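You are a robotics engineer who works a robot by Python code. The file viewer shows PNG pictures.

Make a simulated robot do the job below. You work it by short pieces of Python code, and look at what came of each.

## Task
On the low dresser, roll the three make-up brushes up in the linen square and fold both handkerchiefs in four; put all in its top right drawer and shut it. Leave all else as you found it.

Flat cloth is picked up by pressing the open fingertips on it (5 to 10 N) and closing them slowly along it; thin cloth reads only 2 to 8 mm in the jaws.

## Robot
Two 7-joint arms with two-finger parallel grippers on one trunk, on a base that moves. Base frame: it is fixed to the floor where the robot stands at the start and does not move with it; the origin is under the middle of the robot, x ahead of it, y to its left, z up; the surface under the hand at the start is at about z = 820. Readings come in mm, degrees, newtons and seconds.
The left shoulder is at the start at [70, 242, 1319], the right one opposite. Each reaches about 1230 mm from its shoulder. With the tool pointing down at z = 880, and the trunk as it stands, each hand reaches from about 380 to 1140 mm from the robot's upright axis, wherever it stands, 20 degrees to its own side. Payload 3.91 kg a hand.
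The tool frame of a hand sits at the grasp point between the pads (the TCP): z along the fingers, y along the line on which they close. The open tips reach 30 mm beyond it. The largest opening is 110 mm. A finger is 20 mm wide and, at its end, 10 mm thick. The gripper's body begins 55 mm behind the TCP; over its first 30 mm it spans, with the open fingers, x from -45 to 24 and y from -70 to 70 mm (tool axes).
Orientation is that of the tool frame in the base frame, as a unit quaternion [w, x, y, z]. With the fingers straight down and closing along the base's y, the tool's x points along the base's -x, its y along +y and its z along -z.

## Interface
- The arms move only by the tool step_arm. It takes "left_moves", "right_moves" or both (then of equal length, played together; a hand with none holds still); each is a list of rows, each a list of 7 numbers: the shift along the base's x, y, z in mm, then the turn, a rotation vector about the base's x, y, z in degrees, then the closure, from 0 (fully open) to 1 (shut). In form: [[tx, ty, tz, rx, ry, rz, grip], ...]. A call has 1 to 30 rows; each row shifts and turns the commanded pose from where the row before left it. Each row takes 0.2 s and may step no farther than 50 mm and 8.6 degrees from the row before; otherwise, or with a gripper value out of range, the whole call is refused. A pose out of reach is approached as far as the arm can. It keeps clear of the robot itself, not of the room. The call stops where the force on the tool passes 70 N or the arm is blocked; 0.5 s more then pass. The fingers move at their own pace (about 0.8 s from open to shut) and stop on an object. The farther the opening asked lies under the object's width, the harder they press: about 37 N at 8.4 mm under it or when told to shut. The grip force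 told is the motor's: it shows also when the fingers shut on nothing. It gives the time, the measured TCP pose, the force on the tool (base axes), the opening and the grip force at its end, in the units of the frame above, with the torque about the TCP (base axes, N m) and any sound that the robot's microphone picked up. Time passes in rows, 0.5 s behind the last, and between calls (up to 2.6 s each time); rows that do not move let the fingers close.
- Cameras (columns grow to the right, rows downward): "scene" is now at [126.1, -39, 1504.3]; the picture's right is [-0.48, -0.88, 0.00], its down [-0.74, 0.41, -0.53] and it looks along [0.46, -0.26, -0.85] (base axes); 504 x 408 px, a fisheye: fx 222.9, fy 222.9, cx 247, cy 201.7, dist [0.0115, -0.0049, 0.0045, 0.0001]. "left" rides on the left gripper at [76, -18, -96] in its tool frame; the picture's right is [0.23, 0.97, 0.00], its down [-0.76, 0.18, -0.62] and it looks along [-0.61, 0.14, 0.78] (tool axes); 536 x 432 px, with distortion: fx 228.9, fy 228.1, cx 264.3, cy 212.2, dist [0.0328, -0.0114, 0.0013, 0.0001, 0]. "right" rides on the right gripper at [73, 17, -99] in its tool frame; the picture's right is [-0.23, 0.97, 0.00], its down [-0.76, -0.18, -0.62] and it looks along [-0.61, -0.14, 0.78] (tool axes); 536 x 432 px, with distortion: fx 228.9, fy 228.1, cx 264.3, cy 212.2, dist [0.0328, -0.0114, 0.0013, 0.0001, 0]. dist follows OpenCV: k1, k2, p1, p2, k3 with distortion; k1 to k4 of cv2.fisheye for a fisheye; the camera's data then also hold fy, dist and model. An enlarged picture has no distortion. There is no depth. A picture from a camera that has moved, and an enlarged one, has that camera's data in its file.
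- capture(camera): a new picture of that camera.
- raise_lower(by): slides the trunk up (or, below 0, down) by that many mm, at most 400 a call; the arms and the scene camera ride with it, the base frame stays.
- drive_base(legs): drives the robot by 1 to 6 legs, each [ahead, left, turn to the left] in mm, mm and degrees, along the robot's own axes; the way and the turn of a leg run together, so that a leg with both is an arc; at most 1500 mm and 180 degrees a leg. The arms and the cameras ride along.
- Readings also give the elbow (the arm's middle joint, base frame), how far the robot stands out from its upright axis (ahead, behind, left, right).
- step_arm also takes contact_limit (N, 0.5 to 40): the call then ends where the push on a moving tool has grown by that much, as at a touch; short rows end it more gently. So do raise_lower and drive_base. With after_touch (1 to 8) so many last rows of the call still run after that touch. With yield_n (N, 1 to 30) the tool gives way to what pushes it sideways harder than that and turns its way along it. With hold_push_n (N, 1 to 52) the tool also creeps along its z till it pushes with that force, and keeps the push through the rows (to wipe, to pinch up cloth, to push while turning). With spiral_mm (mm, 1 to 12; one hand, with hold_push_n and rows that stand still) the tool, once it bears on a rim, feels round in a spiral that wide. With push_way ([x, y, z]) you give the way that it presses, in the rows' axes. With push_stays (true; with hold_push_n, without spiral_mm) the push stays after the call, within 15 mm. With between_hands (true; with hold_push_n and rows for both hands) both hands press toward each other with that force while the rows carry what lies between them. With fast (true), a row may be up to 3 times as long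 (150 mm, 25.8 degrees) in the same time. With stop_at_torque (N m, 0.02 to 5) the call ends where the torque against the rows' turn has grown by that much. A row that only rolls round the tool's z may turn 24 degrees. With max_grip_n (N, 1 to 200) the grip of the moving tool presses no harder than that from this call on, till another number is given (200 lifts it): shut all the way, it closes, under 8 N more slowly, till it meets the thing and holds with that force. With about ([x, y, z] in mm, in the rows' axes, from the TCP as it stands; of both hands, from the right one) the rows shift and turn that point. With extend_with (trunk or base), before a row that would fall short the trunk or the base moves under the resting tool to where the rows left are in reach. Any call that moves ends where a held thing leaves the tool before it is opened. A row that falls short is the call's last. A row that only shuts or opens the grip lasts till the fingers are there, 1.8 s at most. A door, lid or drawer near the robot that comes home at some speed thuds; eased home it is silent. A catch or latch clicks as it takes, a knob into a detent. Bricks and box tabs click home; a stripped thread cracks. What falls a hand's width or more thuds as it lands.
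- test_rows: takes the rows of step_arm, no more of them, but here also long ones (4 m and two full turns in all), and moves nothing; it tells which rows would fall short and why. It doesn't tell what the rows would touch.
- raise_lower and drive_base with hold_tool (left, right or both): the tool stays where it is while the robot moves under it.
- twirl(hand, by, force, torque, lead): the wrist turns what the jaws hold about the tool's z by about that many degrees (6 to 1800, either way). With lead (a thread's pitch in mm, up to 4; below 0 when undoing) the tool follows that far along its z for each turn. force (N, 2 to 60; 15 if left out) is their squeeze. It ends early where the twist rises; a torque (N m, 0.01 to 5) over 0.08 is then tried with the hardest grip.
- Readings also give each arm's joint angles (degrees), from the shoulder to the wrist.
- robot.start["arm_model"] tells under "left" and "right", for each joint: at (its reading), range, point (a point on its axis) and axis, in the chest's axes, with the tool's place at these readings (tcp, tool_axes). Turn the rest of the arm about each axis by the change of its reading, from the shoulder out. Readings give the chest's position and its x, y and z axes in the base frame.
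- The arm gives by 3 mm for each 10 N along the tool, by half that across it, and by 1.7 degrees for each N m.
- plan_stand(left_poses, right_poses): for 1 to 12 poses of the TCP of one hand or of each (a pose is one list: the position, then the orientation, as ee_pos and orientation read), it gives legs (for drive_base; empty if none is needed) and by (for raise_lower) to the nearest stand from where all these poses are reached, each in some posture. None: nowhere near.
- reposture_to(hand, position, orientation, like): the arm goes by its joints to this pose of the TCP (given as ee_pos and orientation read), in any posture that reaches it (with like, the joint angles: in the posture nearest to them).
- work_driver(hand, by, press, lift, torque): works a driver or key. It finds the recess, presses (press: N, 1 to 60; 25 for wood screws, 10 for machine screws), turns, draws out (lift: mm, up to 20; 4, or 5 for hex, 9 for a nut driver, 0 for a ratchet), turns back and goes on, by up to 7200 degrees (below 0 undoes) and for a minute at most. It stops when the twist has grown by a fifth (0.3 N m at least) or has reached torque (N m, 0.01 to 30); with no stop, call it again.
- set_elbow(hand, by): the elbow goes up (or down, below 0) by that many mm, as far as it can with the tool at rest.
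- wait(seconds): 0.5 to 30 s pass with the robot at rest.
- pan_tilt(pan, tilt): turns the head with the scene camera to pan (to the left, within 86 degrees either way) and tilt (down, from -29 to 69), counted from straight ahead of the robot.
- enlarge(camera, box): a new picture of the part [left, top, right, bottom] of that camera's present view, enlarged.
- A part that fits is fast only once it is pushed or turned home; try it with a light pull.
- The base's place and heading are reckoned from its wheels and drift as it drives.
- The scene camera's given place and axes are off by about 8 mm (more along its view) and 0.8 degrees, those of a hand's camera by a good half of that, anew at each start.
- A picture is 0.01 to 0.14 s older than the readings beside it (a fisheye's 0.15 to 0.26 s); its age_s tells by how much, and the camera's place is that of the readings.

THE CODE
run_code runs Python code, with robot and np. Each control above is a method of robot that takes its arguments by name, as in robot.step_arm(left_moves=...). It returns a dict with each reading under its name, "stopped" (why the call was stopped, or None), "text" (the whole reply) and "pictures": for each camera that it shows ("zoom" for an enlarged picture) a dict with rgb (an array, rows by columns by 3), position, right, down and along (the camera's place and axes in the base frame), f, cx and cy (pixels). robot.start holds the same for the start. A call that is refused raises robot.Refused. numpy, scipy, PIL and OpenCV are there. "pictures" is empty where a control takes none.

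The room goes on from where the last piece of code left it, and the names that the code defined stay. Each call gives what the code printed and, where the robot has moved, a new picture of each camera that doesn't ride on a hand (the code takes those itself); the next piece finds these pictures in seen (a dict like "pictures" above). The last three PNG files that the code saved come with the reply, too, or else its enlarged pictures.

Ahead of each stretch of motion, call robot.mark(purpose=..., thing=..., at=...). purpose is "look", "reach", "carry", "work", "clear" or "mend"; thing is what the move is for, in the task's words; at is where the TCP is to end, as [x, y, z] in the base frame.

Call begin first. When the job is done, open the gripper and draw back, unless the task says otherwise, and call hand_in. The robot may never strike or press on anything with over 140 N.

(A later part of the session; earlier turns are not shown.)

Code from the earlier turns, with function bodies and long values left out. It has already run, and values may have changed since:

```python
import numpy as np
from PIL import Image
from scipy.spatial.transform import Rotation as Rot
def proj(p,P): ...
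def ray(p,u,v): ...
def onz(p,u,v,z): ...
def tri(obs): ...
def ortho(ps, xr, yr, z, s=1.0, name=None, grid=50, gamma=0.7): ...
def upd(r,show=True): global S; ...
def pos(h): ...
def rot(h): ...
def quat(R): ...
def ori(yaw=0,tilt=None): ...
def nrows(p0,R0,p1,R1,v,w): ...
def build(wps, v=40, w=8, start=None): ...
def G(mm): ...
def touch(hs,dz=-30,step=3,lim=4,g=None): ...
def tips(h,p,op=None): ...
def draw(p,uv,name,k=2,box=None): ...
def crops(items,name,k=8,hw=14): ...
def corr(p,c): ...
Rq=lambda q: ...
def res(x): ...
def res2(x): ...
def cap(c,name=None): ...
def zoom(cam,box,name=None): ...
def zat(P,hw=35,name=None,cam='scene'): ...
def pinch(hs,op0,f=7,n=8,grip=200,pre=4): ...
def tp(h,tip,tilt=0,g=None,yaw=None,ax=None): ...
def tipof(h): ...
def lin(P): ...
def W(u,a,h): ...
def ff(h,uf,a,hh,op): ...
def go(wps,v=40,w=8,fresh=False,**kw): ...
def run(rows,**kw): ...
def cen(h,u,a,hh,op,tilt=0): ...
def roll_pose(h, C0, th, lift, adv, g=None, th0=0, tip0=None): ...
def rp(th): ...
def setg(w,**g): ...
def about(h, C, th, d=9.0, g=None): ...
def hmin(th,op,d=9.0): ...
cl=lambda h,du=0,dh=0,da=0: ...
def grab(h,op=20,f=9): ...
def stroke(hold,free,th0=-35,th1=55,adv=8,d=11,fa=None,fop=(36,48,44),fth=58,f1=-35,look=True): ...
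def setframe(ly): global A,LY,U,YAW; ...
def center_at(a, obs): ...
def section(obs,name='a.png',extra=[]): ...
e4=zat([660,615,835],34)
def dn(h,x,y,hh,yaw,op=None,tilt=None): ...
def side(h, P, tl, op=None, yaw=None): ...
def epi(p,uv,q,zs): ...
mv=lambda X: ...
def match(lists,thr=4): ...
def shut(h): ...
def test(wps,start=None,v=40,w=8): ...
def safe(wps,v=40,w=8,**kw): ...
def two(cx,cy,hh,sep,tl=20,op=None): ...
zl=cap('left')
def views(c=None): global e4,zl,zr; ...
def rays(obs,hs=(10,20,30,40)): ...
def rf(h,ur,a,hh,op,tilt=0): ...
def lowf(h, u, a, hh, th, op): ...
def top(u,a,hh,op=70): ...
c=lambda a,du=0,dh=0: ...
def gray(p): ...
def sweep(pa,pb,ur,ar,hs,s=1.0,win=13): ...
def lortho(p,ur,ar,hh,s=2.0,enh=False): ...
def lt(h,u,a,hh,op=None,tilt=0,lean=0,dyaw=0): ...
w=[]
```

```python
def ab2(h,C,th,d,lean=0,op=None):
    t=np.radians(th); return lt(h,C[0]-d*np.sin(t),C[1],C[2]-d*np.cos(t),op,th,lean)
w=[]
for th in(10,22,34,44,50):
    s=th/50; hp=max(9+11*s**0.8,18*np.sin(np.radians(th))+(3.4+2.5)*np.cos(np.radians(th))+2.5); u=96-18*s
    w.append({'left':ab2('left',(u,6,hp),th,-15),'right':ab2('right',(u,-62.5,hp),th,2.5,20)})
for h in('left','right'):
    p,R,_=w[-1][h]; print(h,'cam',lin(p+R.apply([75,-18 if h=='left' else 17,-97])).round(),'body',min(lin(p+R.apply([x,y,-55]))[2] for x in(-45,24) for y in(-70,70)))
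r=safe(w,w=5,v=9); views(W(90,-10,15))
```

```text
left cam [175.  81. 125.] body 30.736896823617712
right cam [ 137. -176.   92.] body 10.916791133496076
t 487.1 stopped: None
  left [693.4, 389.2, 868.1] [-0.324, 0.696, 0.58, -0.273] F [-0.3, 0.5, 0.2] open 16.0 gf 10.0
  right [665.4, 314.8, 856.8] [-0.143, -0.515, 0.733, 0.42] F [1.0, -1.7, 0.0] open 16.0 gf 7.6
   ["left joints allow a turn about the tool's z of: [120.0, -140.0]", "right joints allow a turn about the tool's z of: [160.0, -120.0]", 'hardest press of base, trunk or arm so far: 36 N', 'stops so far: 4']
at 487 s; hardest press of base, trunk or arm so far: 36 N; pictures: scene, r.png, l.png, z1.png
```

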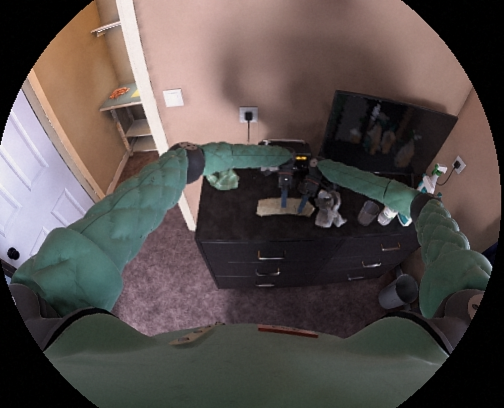

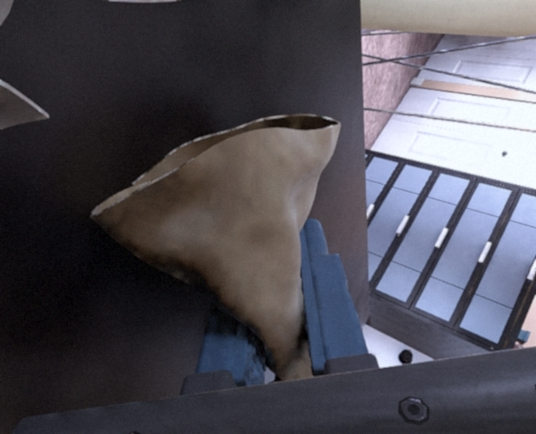

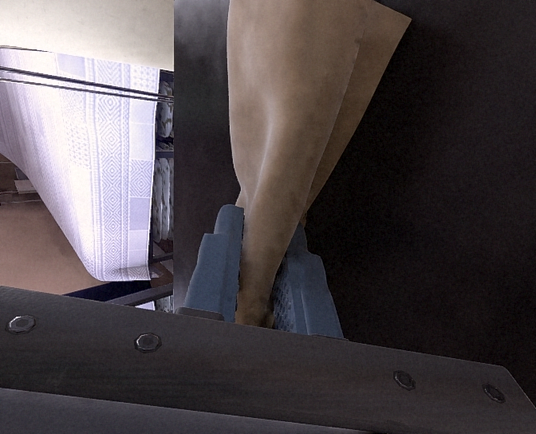

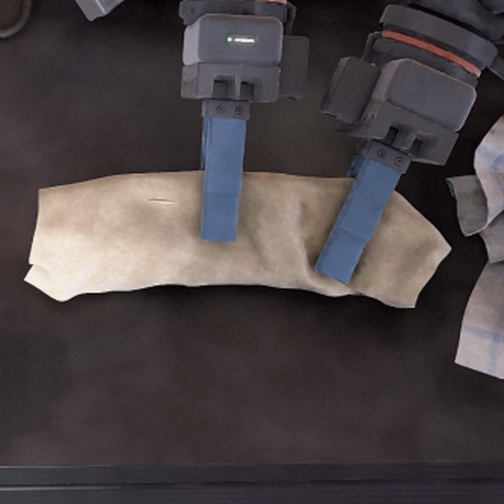

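```python
def lowl(h,u,a,hh,th,op,lean=0):
    t=np.radians(th); return lt(h,u-op/2*np.cos(t),a,hh+op/2*np.sin(t),op,th,lean)
w=[{'left':lowl('left',94.6,6,23.5,50,26),'right':lowl('right',81.2,-62.5,12.5,50,26,20),'n':3},
   {'left':lowl('left',94.6,6,16,50,42),'right':lowl('right',82,-62.5,12.8,50,42,20),'n':4},
   {'left':lowl('left',108,6,13,48,48),'right':lowl('right',104,-62.5,12.8,48,48,20),'v':6},
   {'left':lowl('left',138,6,13,42,52),'right':lowl('right',136,-62.5,13,42,52,20),'v':7},
   {'left':lt('left',140,20,62,40,25,0),'right':lt('right',135,-80,66,30,25,15),'v':14}]
r=safe(w,w=5,max_grip_n=200); views(W(90,-10,15))
```

```text
t 491.4 stopped: None
  left [734.9, 394.4, 908.0] [-0.166, 0.75, 0.625, -0.14] F [0.2, -0.1, 0.0] open 39.8 gf 0.1
  right [710.7, 291.7, 912.3] [-0.041, -0.599, 0.762, 0.244] F [0.5, -1.1, 0.5] open 29.6 gf 0.0
   ["left joints allow a turn about the tool's z of: [130.0, -220.0]", "right joints allow a turn about the tool's z of: [220.0, -120.0]", 'hardest press of base, trunk or arm so far: 36 N', 'stops so far: 4']
at 491 s; hardest press of base, trunk or arm so far: 36 N; pictures: scene, r.png, l.png, z1.png
```

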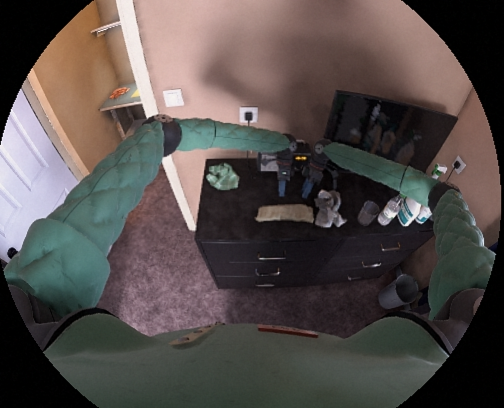

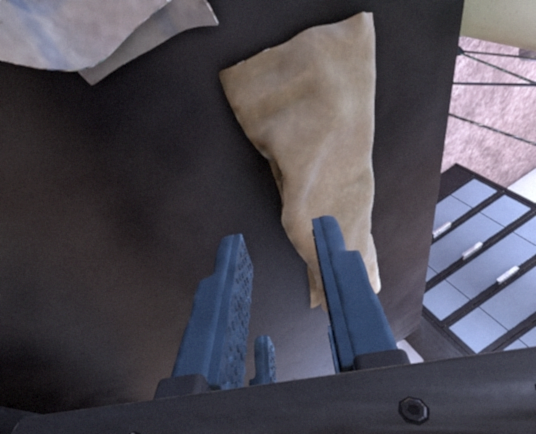

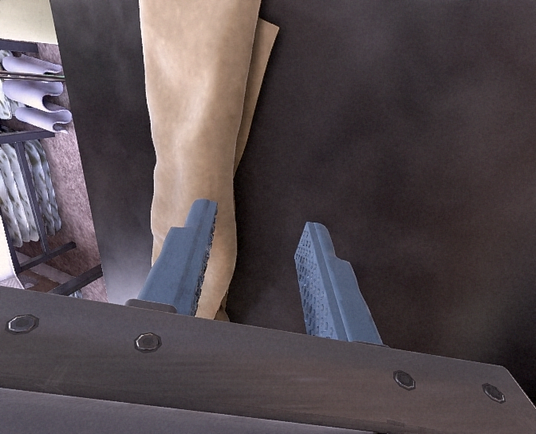

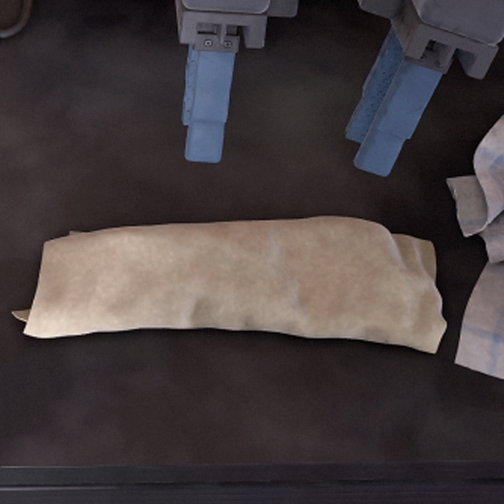

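```python
pr=cap('right'); pl=cap('left')
ims=[lortho(p,(0,150),(-160,170),10,2.4,True) for p in(pl,pr,e4)]
Image.fromarray(np.vstack(ims)).save('a.png')
zr2=zoom('right',[220,10,340,130],'r.png'); zr3=zoom('right',[230,110,350,250],'r2.png')
```

```text
at 491 s; hardest press of base, trunk or arm so far: 36 N; pictures: a.png, r.png, r2.png
```

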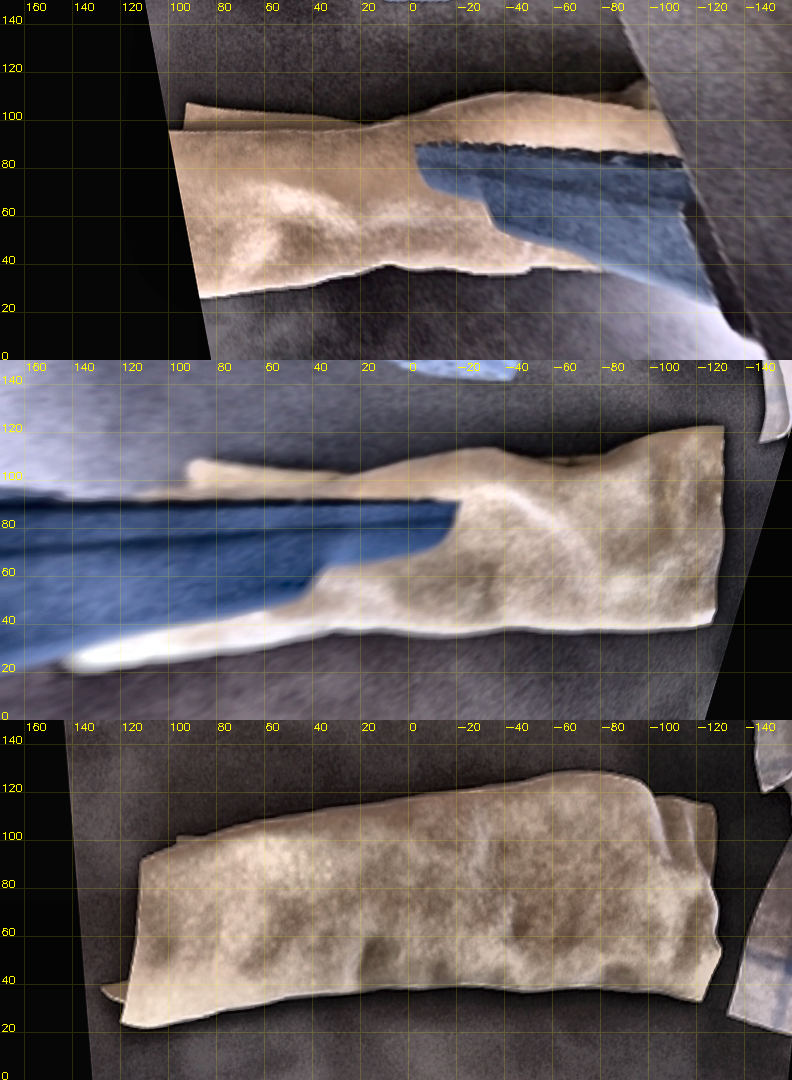

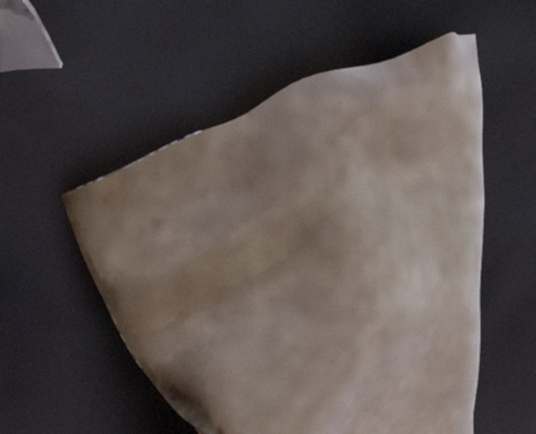

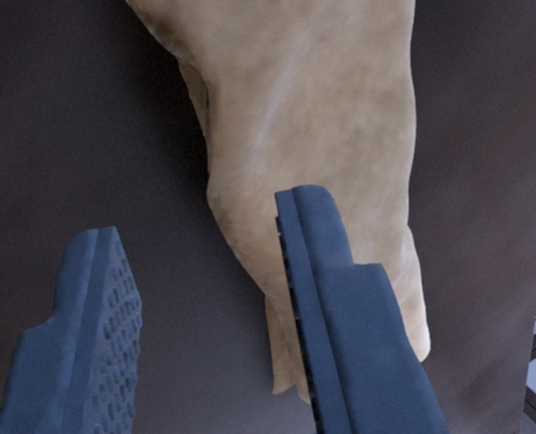

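```python
es=zat(W(70,0,15),34); zl2=zoom('left',[170,0,300,240],'l.png'); zr2=zoom('right',[220,10,350,240],'r.png')
for pb,ar in((zl2,(-30,100)),(zr2,(-130,0))):
    us,As,H,Cm=sweep(es,pb,(20,130),ar,np.arange(0,45,1.0),1.5,11)
    aa=list(range(ar[1]-5,ar[0],-10))
    for u in range(120,24,-8):
        i=np.argmin(abs(us-u)); print('%4d'%u,' '.join(('%4d'%H[i,j] if Cm[i,j]>0.55 else '   .') for j in [np.argmin(abs(As-a)) for a in aa]))
    print('    ',' '.join('%4d'%a for a in aa))
```

```text
120    .    8   12   15   16   18   20   23   23   22   21   20   19
 112    .    7   10   13   15   17   20   23   23   22   21   20   19
 104    .    6    .   13   15   17    .   23   23   22   21   20   19
  96    .    6    .   33    .   17   22   23   23   22    9    .    .
  88    .    .    .   33   35   38    .   23    .   44    9    .    .
  80    .    .    .   32   33   38    .    .    .   35    .    5    .
  72    7    .    .    7   27    .    .    .    .    .    .    4    .
  64    0    .    .    3    .   23    .    .    .    .   44    .    5
  56    .    .    .   22    .    .    .    .    .    .    .    .    .
  48    .    .    .    3    .   13   11   11   10    9   10   11   12
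  40    .    .    .   12   12   12   11   11   10    9   10   10   11
  32    .    .   11   11   12   12   12   11   10    9   10   10   11
       95   85   75   65   55   45   35   25   15    5   -5  -15  -25
 120   22   21   20   20   21   25   27   27   26    .    9    7    4
 112   22   21   20   20   21   25   27   28   26    .    9    7    5
 104   22   21   20   19   20   26   27   30   27   24   13   12    5
  96    8    .    .    .   20   29   32   31   41   25   17    .    4
  88    8    .    .    .    .    .   21    .   40    .    .    .    4
  80    .    .    .    .    .    .    .    .    .    .    .    .    5
  72    .    .    .    .    .    .    .    .    .    .   23    .   30
  64    .    .    .   20    .    .    .    .    4    .   16   12   10
  56   20    .    .    .   10    .    .    3    3    .    .   12   12
  48   12   13   13   11    9   10   11   11   11   10    9    8   12
  40   12   13   12   11    9   10   11   11   10   10    9    7    6
  32   12   13   12   11    9   10   11   11   10   10    9    .    .
       -5  -15  -25  -35  -45  -55  -65  -75  -85  -95 -105 -115 -125
at 491 s; hardest press of base, trunk or arm so far: 36 N; pictures: l.png, r.png
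```

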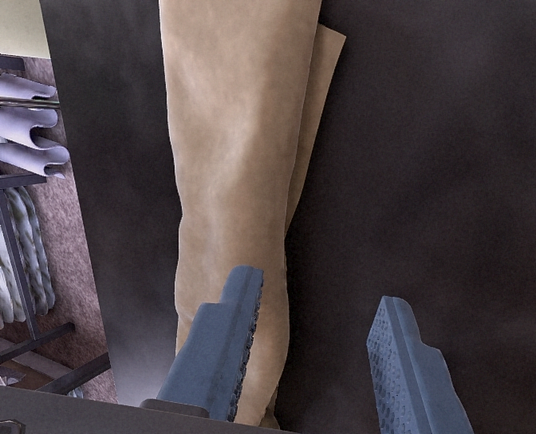

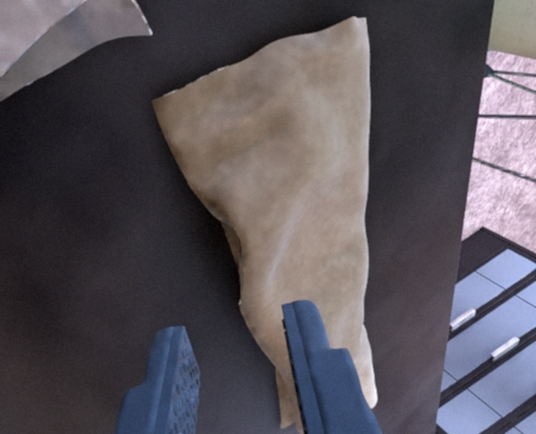

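```python
robot.mark(purpose='work',thing='linen square with the make-up brushes',at=list(lt('right',61,-45,4.2)[0]))
w=[{'right':lt('right',85,-62,58,56,6,4),'left':lt('left',95,62,72,46,-8,0),'v':20},
   {'right':lt('right',61,-45,40,58,0,0),'left':lt('left',55,66,74,50,-40,0),'v':16},
   {'right':lt('right',61,-45,22,58,0,0),'left':lt('left',42,66,74,52,-62,0),'v':10}]
r=safe(w,show=False)
if not r['stopped']: r=go([{'right':lt('right',61,-45,4.2,58),'v':3}],contact_limit=3)
views(W(70,-10,15)); print(lin(tipof('right')),lin(tipof('left')))
```

```text
t 496.1 stopped: stopped in row 4 (right hand): the force on the tool changed by as much as was asked; the commanded pose now lies on the row's line, as far along as the tool got
  left [608.8, 464.8, 906.6] [0.397, 0.659, 0.548, 0.328] F [-0.4, 0.4, -0.5] open 52.6 gf 0.1
  right [634.7, 349.4, 865.9] [-0.002, -0.639, 0.769, 0.0] F [-0.2, -0.6, 2.0] open 55.8 gf 0.1
   ["right joints allow a turn about the tool's z of: [260.0, -160.0]", 'hardest press of base, trunk or arm so far: 36 N', 'stops so far: 4', "stopped in row 4 (right hand): the force on the tool changed by as much as was asked; the commanded pose now lies on the row's line, as far along as the tool got"]
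[ 61.5 -43.2  15.9] [41.6 65.6 72.5]
at 496 s; hardest press of base, trunk or arm so far: 36 N; pictures: scene, r.png, l.png, z1.png
```

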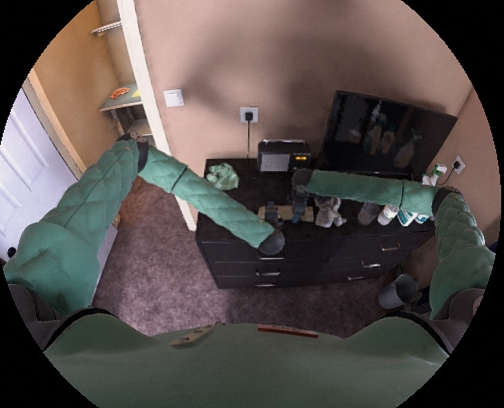

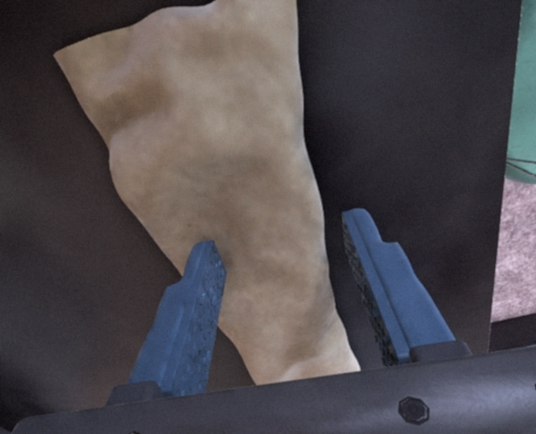

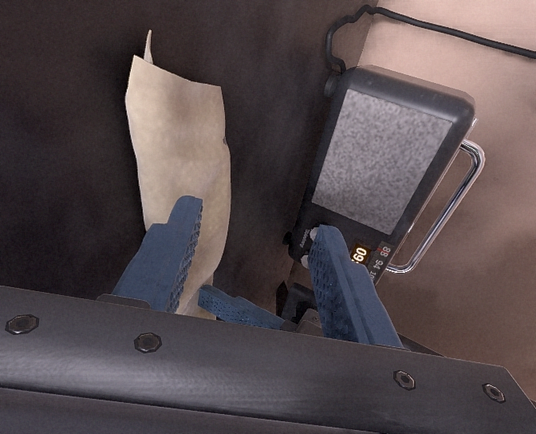

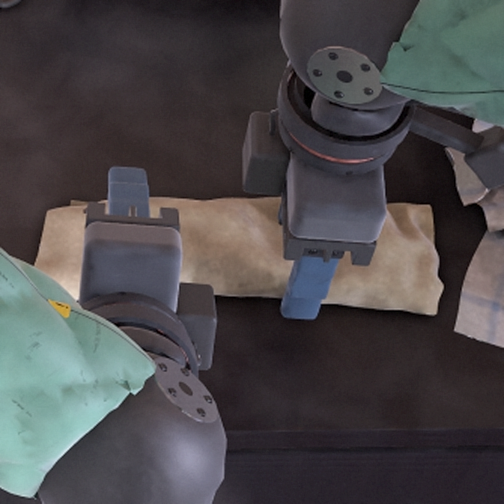

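```python
w=[{'right':lt('right',62,-45,30,60),'v':8},{'right':lt('right',77,-45,30,86),'n':3},{'right':lt('right',77,-45,16,86),'v':7}]
r=safe(w,show=False,fresh=True)
if not r['stopped']: r=go([{'right':lt('right',77,-45,4.0,86),'v':3}],contact_limit=3)
views(W(70,-10,15)); print(lin(tipof('right')),lin(tipof('left')))
```

```text
t 499.1 stopped: None
  left [608.4, 465.1, 906.9] [0.397, 0.658, 0.548, 0.329] F [-0.3, 0.4, -0.5] open 52.6 gf 0.1
  right [648.5, 344.1, 854.3] [0.0, -0.639, 0.769, 0.0] F [-0.2, -1.1, 0.3] open 85.8 gf 0.0
   ["right joints allow a turn about the tool's z of: [260.0, -150.0]", 'hardest press of base, trunk or arm so far: 36 N', 'stops so far: 4']
[ 76.1 -45.8   4.3] [41.2 65.8 72.9]
at 499 s; hardest press of base, trunk or arm so far: 36 N; pictures: scene, r.png, l.png, z1.png
```

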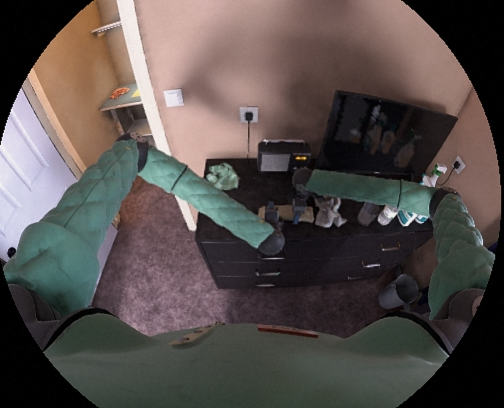

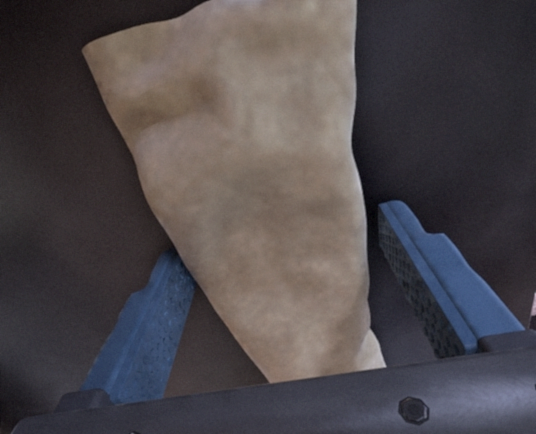

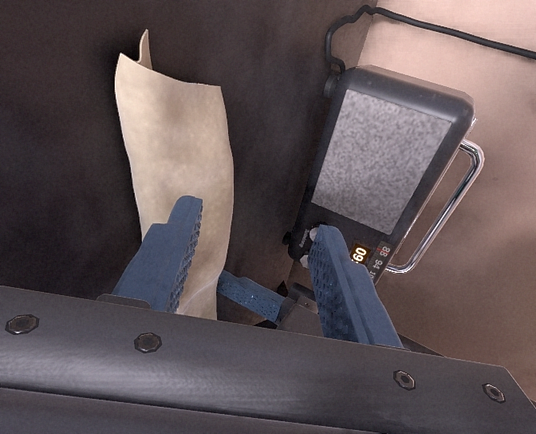

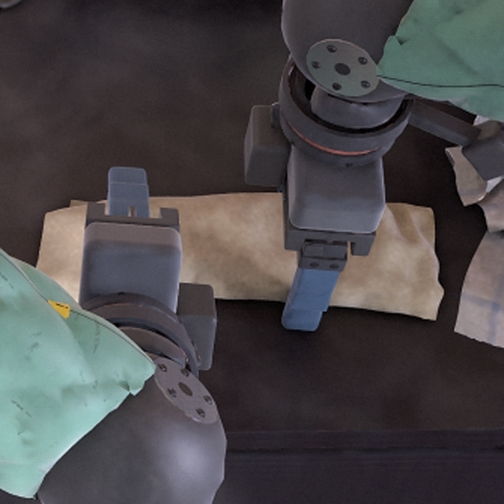

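```python
r=go([{'right':lt('right',67,-45,4.0,64),'n':4},{'right':lt('right',59,-45,4.0,46),'n':4},{'right':(None,None,None),'n':1}],show=False)
print(r['right_opening'],r['right_gripper_force'])
r=go([{'right':(None,None,G(24)),'n':5},{'right':(None,None,None),'n':3}],max_grip_n=10)
views(W(70,-10,15)); print(lin(tipof('right')),lin(tipof('left')))
```

```text
46.0 0.8
t 513.5 stopped: None
  left [608.4, 465.1, 906.9] [0.397, 0.658, 0.548, 0.329] F [-0.4, 0.3, -0.6] open 52.6 gf 0.1
  right [630.7, 347.9, 854.0] [0.001, -0.641, 0.767, -0.001] F [-0.3, -0.8, 0.4] open 23.8 gf 1.0
   ["right joints allow a turn about the tool's z of: [260.0, -160.0]", 'hardest press of base, trunk or arm so far: 36 N', 'stops so far: 4']
[ 58.  -45.3   4. ] [41.2 65.8 72.9]
at 514 s; hardest press of base, trunk or arm so far: 36 N; pictures: scene, r.png, l.png, z1.png
```

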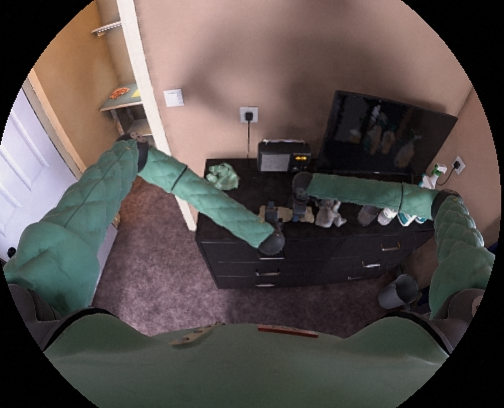

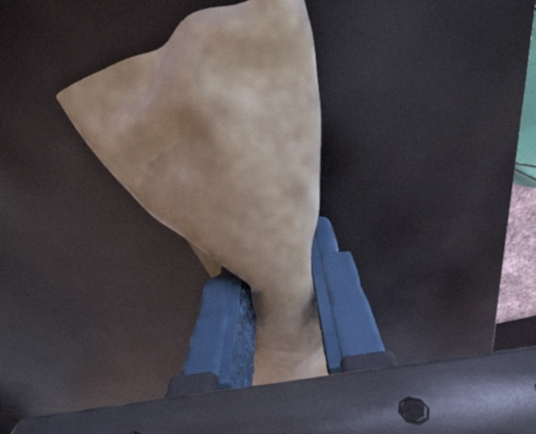

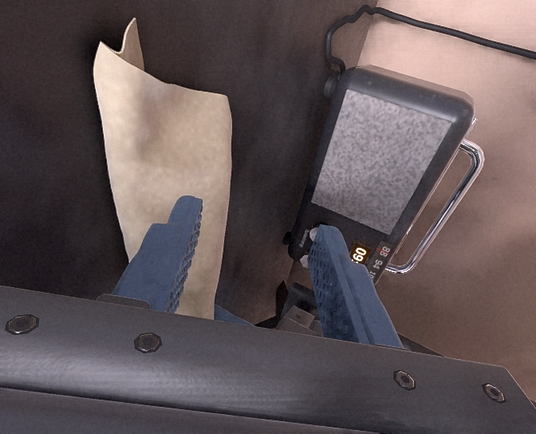

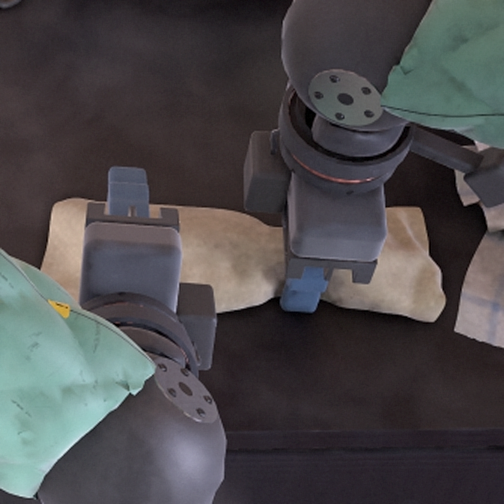

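```python
w=[{'left':lt('left',50,62,78,92,-30,4),'v':14},{'left':lt('left',60,50,66,94,0,10),'v':14},{'left':lt('left',60,49,22,94,0,10),'v':12}]
r=safe(w,show=False,max_grip_n=200)
if not r['stopped']: r=go([{'left':lt('left',60,49,5.5,94,0,10),'v':3}],contact_limit=3)
views(W(70,0,15)); print(lin(tipof('right')),lin(tipof('left')))
```

```text
t 518.2 stopped: None
  left [651.1, 445.9, 855.3] [0.056, 0.765, 0.638, -0.068] F [0.0, 0.2, 0.0] open 94.8 gf 0.1
  right [630.7, 347.9, 854.0] [0.001, -0.641, 0.767, 0.0] F [0.1, -0.8, 0.6] open 23.8 gf 1.3
   ["left joints allow a turn about the tool's z of: [160.0, -140.0]", 'hardest press of base, trunk or arm so far: 36 N', 'stops so far: 4']
[ 58.  -45.3   4. ] [60.1 49.5  5.8]
at 518 s; hardest press of base, trunk or arm so far: 36 N; pictures: scene, r.png, l.png, z1.png
```

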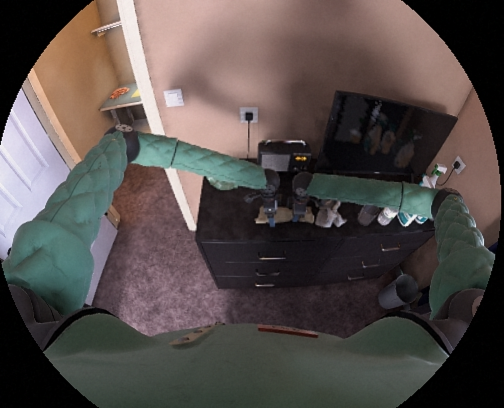

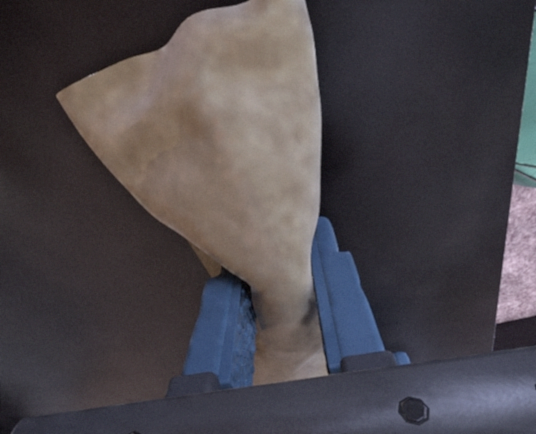

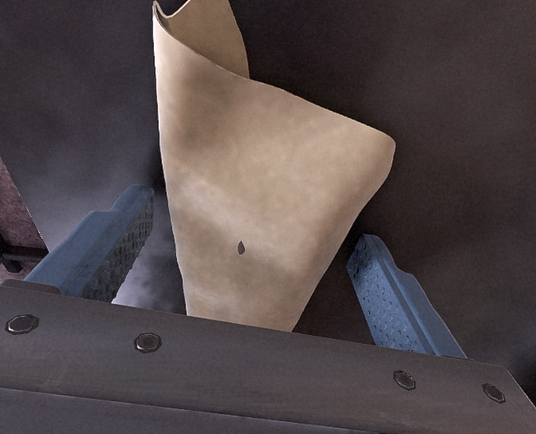

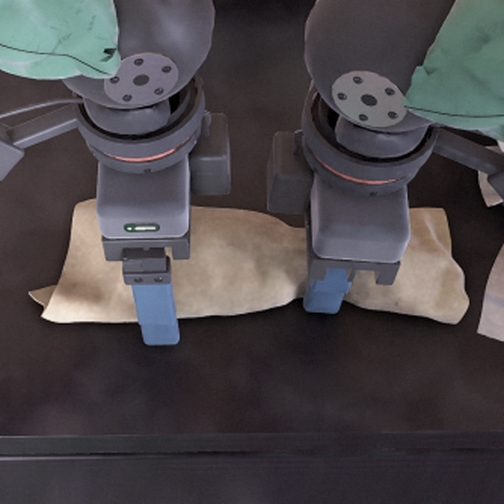

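```python
r=go([{'left':lt('left',58,49,5.5,66,0,10),'n':4},{'left':lt('left',57,49,5.5,50,0,10),'n':3},{'left':(None,None,None),'n':1}],show=False)
print(r['left_opening'],r['left_gripper_force'])
r=go([{'left':(None,None,G(34)),'n':4},{'left':(None,None,None),'n':3}],max_grip_n=8)
views(W(70,0,15)); print(lin(tipof('right')),lin(tipof('left')))
```

```text
49.9 0.5
t 524.0 stopped: None
  left [648.1, 446.1, 855.7] [0.057, 0.766, 0.637, -0.067] F [-0.2, 0.0, -0.4] open 33.1 gf 0.3
  right [630.8, 347.9, 854.1] [0.001, -0.641, 0.767, 0.0] F [0.1, -1.0, 0.4] open 23.4 gf 0.2
   ["left joints allow a turn about the tool's z of: [160.0, -140.0]", 'hardest press of base, trunk or arm so far: 36 N', 'stops so far: 4']
[ 58.1 -45.2   4.1] [57.2 49.2  6.2]
at 524 s; hardest press of base, trunk or arm so far: 36 N; pictures: scene, r.png, l.png, z1.png
```

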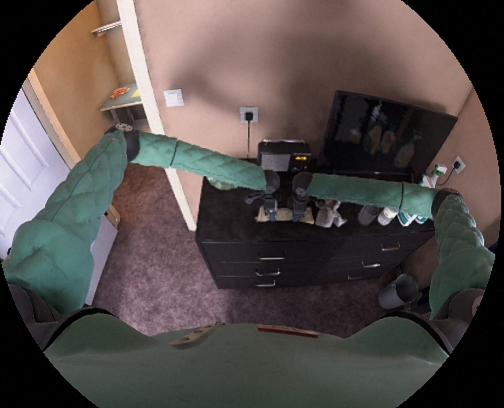

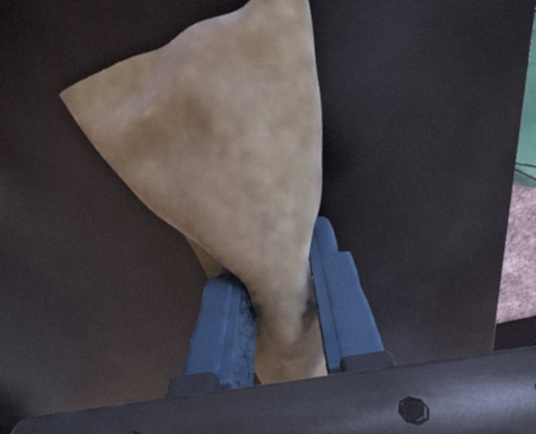

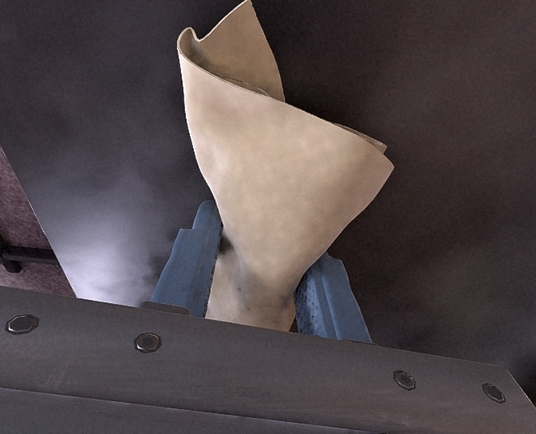

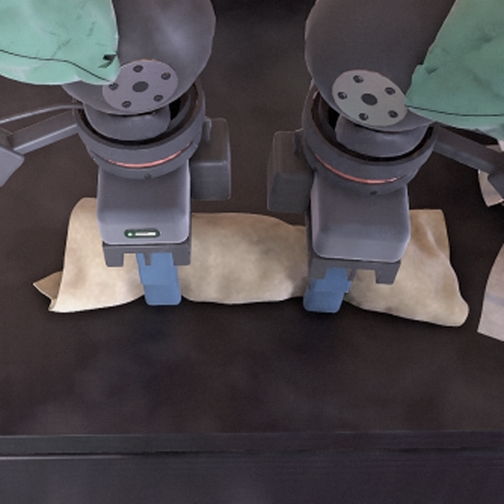

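```python
r=go([{'left':(None,None,G(14)),'right':(None,None,G(10)),'n':5},{'left':(None,None,None),'right':(None,None,None),'n':3}],max_grip_n=9)
views(W(70,0,15))
```

```text
t 531.4 stopped: None
  left [647.9, 446.7, 855.4] [0.056, 0.766, 0.637, -0.066] F [-0.2, -0.2, 0.9] open 16.0 gf 9.1
  right [631.0, 347.8, 854.8] [0.001, -0.641, 0.767, 0.001] F [0.5, -1.0, 2.5] open 16.8 gf 6.9
   ["left joints allow a turn about the tool's z of: [160.0, -140.0]", "right joints allow a turn about the tool's z of: [260.0, -160.0]", 'hardest press of base, trunk or arm so far: 36 N', 'stops so far: 4']
at 531 s; hardest press of base, trunk or arm so far: 36 N; pictures: scene, r.png, l.png, z1.png
```

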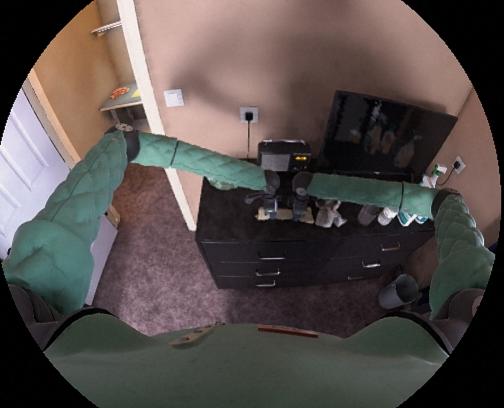

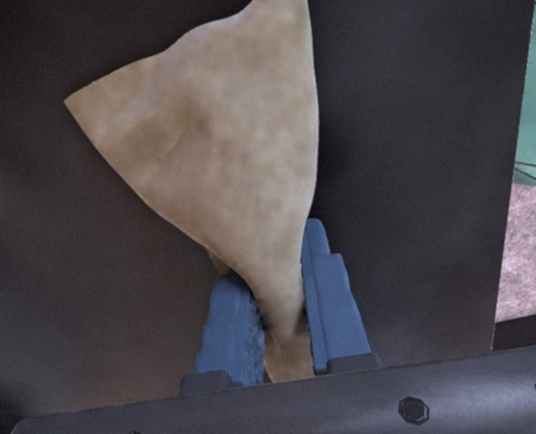

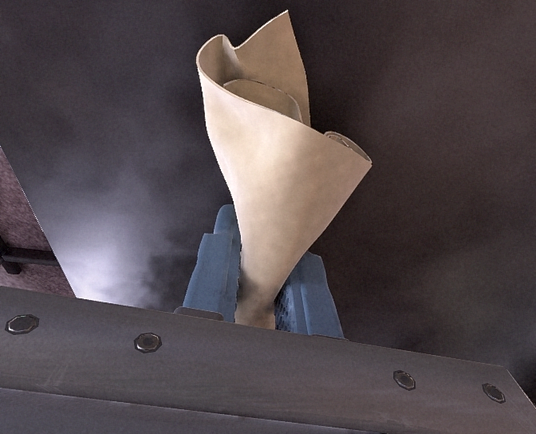

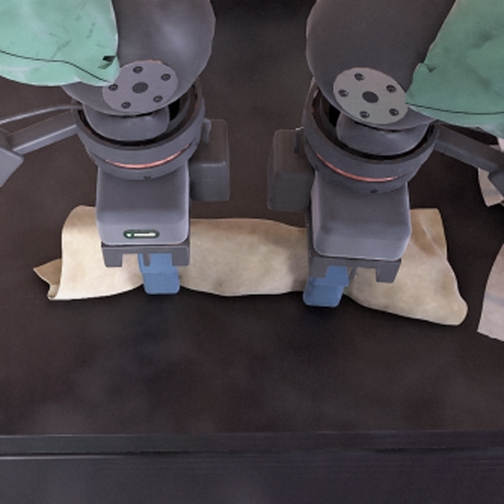

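```python
z1=zoom('left',[215,0,345,130],'l.png'); z2=zoom('right',[130,0,300,170],'r.png'); z3=zat(W(60,105,20),14,'z1.png')
print([lin(onz(zl,*uv,821)).round() for uv in[(290,10),(310,125),(235,48)]])
```

```text
[array([ 49., 126.,   1.]), array([66., 97.,  1.]), array([ 35., 113.,   1.])]
at 531 s; hardest press of base, trunk or arm so far: 36 N; pictures: l.png, r.png, z1.png
```

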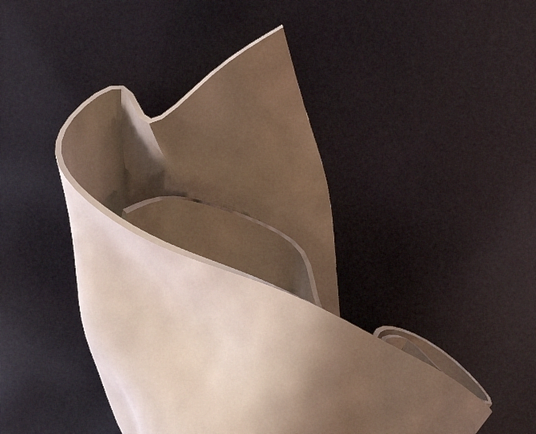

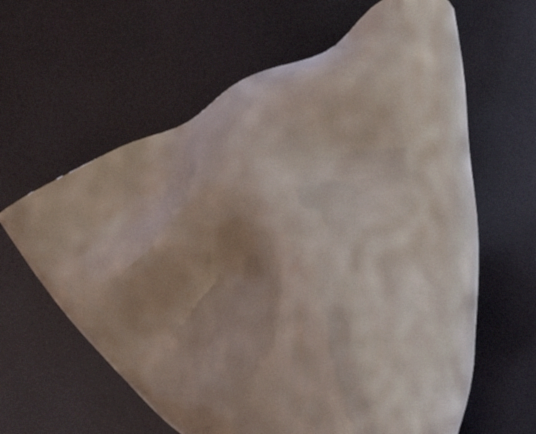

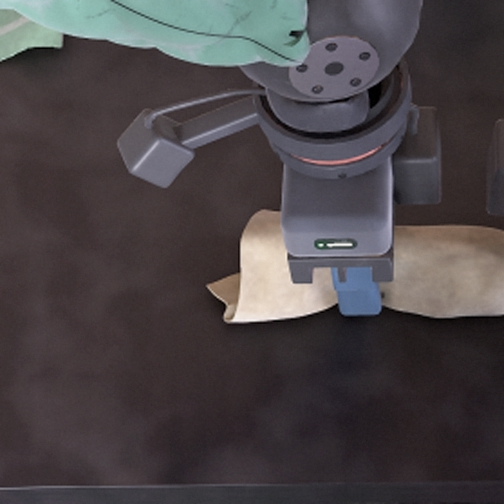

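```python
w=[{'right':lt('right',58,-45,5.5,34),'n':3},{'right':lt('right',70,-47,6,78),'n':4},{'right':lt('right',79,-62,6,104),'n':3},{'right':lt('right',79,-103,5,104),'v':12}]
r=safe(w,max_grip_n=200,fresh=True)
views(W(70,-20,15)); z2=zoom('right',[170,40,370,240],'r.png')
```

```text
t 534.7 stopped: None
  left [647.9, 446.7, 855.4] [0.056, 0.766, 0.637, -0.065] F [0.1, -0.3, 0.7] open 16.0 gf 9.0
  right [640.3, 286.6, 854.2] [0.0, -0.639, 0.769, 0.0] F [-0.2, -0.7, -0.1] open 103.7 gf 0.1
   ["right joints allow a turn about the tool's z of: [210.0, -150.0]", 'hardest press of base, trunk or arm so far: 36 N', 'stops so far: 4']
at 535 s; hardest press of base, trunk or arm so far: 36 N; pictures: scene, l.png, z1.png, r.png
```

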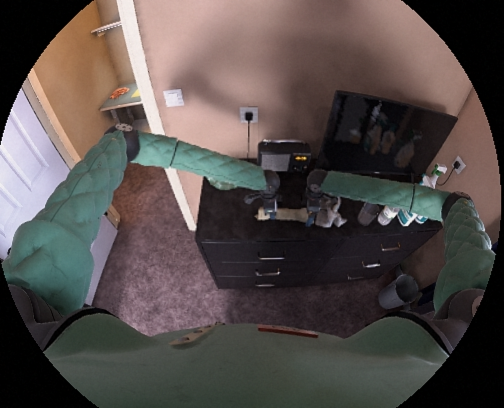

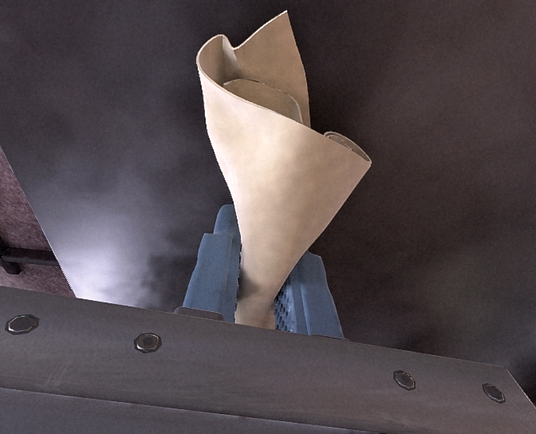

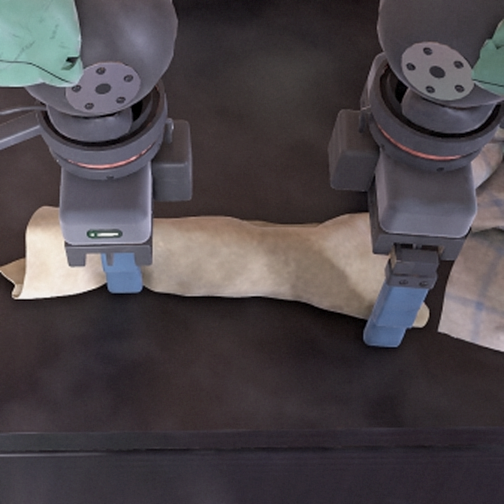

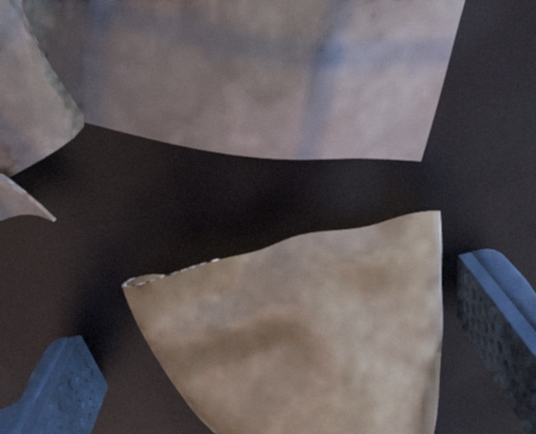

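```python
r=go([{'right':lt('right',68,-103,3.5,70),'n':4},{'right':lt('right',60,-103,3.2,40),'n':4},{'right':lt('right',60,-103,3.2,22),'n':3},{'right':(None,None,None),'n':1}])
views(W(70,-20,15)); z2=zoom('right',[190,60,350,220],'r.png')
```

```text
t 537.9 stopped: None
  left [648.0, 446.8, 855.3] [0.056, 0.766, 0.637, -0.065] F [0.2, -0.3, 0.8] open 16.0 gf 9.5
  right [621.1, 290.6, 852.6] [0.001, -0.639, 0.769, 0.001] F [0.2, -0.8, 0.4] open 21.1 gf 0.3
   ["right joints allow a turn about the tool's z of: [260.0, -150.0]", 'hardest press of base, trunk or arm so far: 36 N', 'stops so far: 4']
at 539 s; hardest press of base, trunk or arm so far: 36 N; pictures: scene, l.png, z1.png, r.png
```

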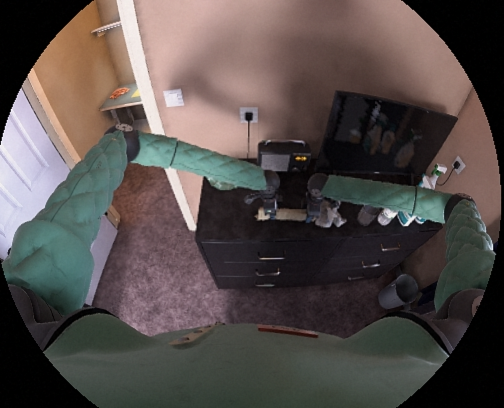

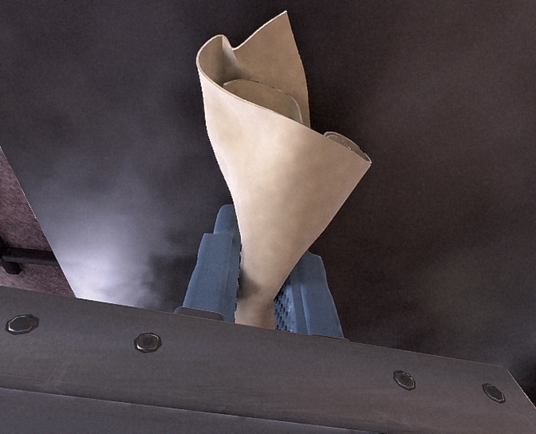

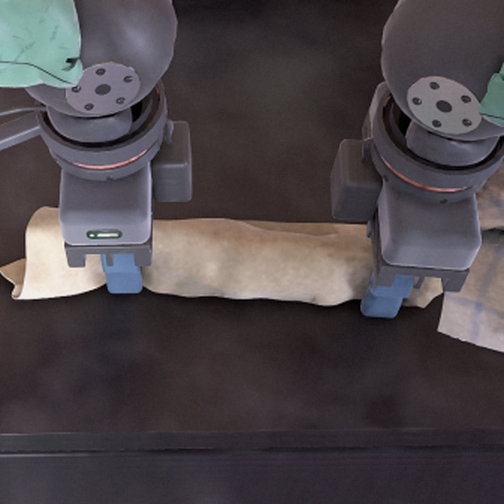

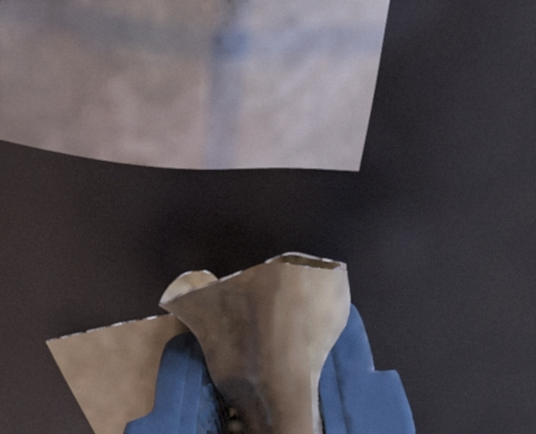

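```python
r=go([{'right':(None,None,G(0)),'n':4},{'right':(None,None,None),'n':3}],max_grip_n=9,show=False); print(r['right_opening'],r['right_gripper_force'],r['left_opening'])
def rollpose(u,a,hp,th,yw):
    # roll's middle at (u,a), lowest brush at height hp, tilt th, yaw yw about its middle
    out={}; Rz=Rot.from_euler('z',yw,degrees=True); C=W(u,a,0)
    for h,da,d,ln,du in(('left',49,3.5,10,-1),('right',-103,5.8,0,2)):
        p,R,_=ab2(h,(u+du,a+da,hp),th,d,ln); out[h]=(C+Rz.apply(p-C),Rz*R,None)
    return out
robot.mark(purpose='carry',thing='linen roll with the make-up brushes',at=list(rollpose(205,25,13,16,4)['left'][0]))
w=[dict(rollpose(62,2,40,0,0),v=12),dict(rollpose(120,14,60,0,2),v=22),dict(rollpose(236,25,58,0,4),v=26)]
r=safe(w); views(W(220,20,40))
```

```text
7.8 19.6 16.0
t 546.5 stopped: None
  left [823.2, 439.3, 904.3] [0.057, 0.744, 0.663, -0.065] F [-0.1, 0.1, -0.6] open 16.0 gf 8.4
  right [807.4, 282.0, 901.5] [-0.001, -0.665, 0.747, -0.003] F [0.1, -0.8, 0.2] open 7.4 gf 19.2
   ["left joints allow a turn about the tool's z of: [130.0, -200.0]", "right joints allow a turn about the tool's z of: [220.0, -120.0]", 'hardest press of base, trunk or arm so far: 36 N', 'stops so far: 4']
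at 547 s; hardest press of base, trunk or arm so far: 36 N; pictures: scene, r.png, l.png, z1.png
```

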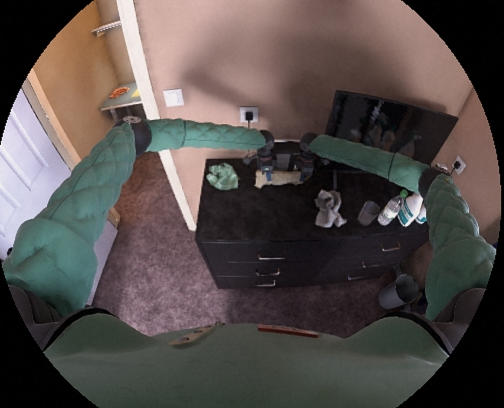

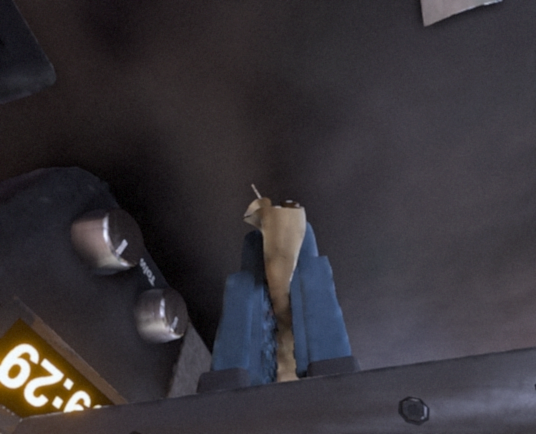

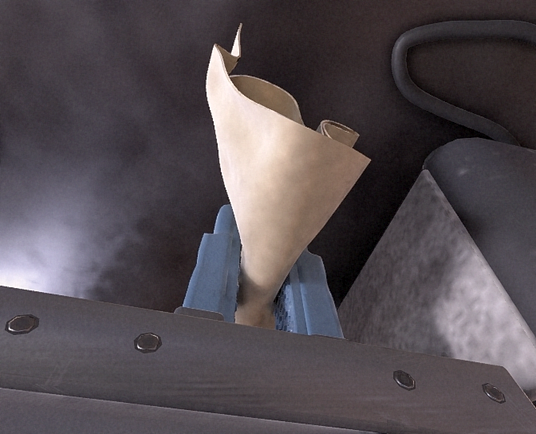

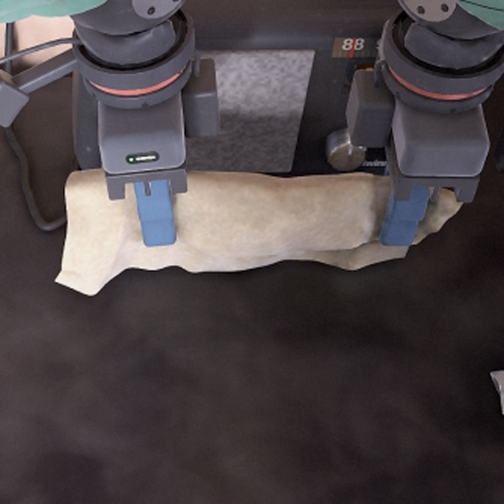

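```python
w=[dict(rollpose(222,25,44,3,4),v=10),dict(rollpose(204,25,27,10,4),v=10),dict(rollpose(190,25,13.5,18,4),v=7)]
r=safe(w); views(W(200,20,20))
```

```text
t 549.1 stopped: None
  left [786.2, 446.0, 858.6] [-0.059, 0.725, 0.666, -0.169] F [0.1, 0.1, -0.3] open 16.0 gf 8.9
  right [770.2, 288.9, 855.9] [-0.102, -0.657, 0.738, 0.115] F [0.3, -1.3, 0.6] open 7.4 gf 19.2
   ["left joints allow a turn about the tool's z of: [130.0, -220.0]", "right joints allow a turn about the tool's z of: [220.0, -120.0]", 'hardest press of base, trunk or arm so far: 36 N', 'stops so far: 4']
at 549 s; hardest press of base, trunk or arm so far: 36 N; pictures: scene, r.png, l.png, z1.png
```

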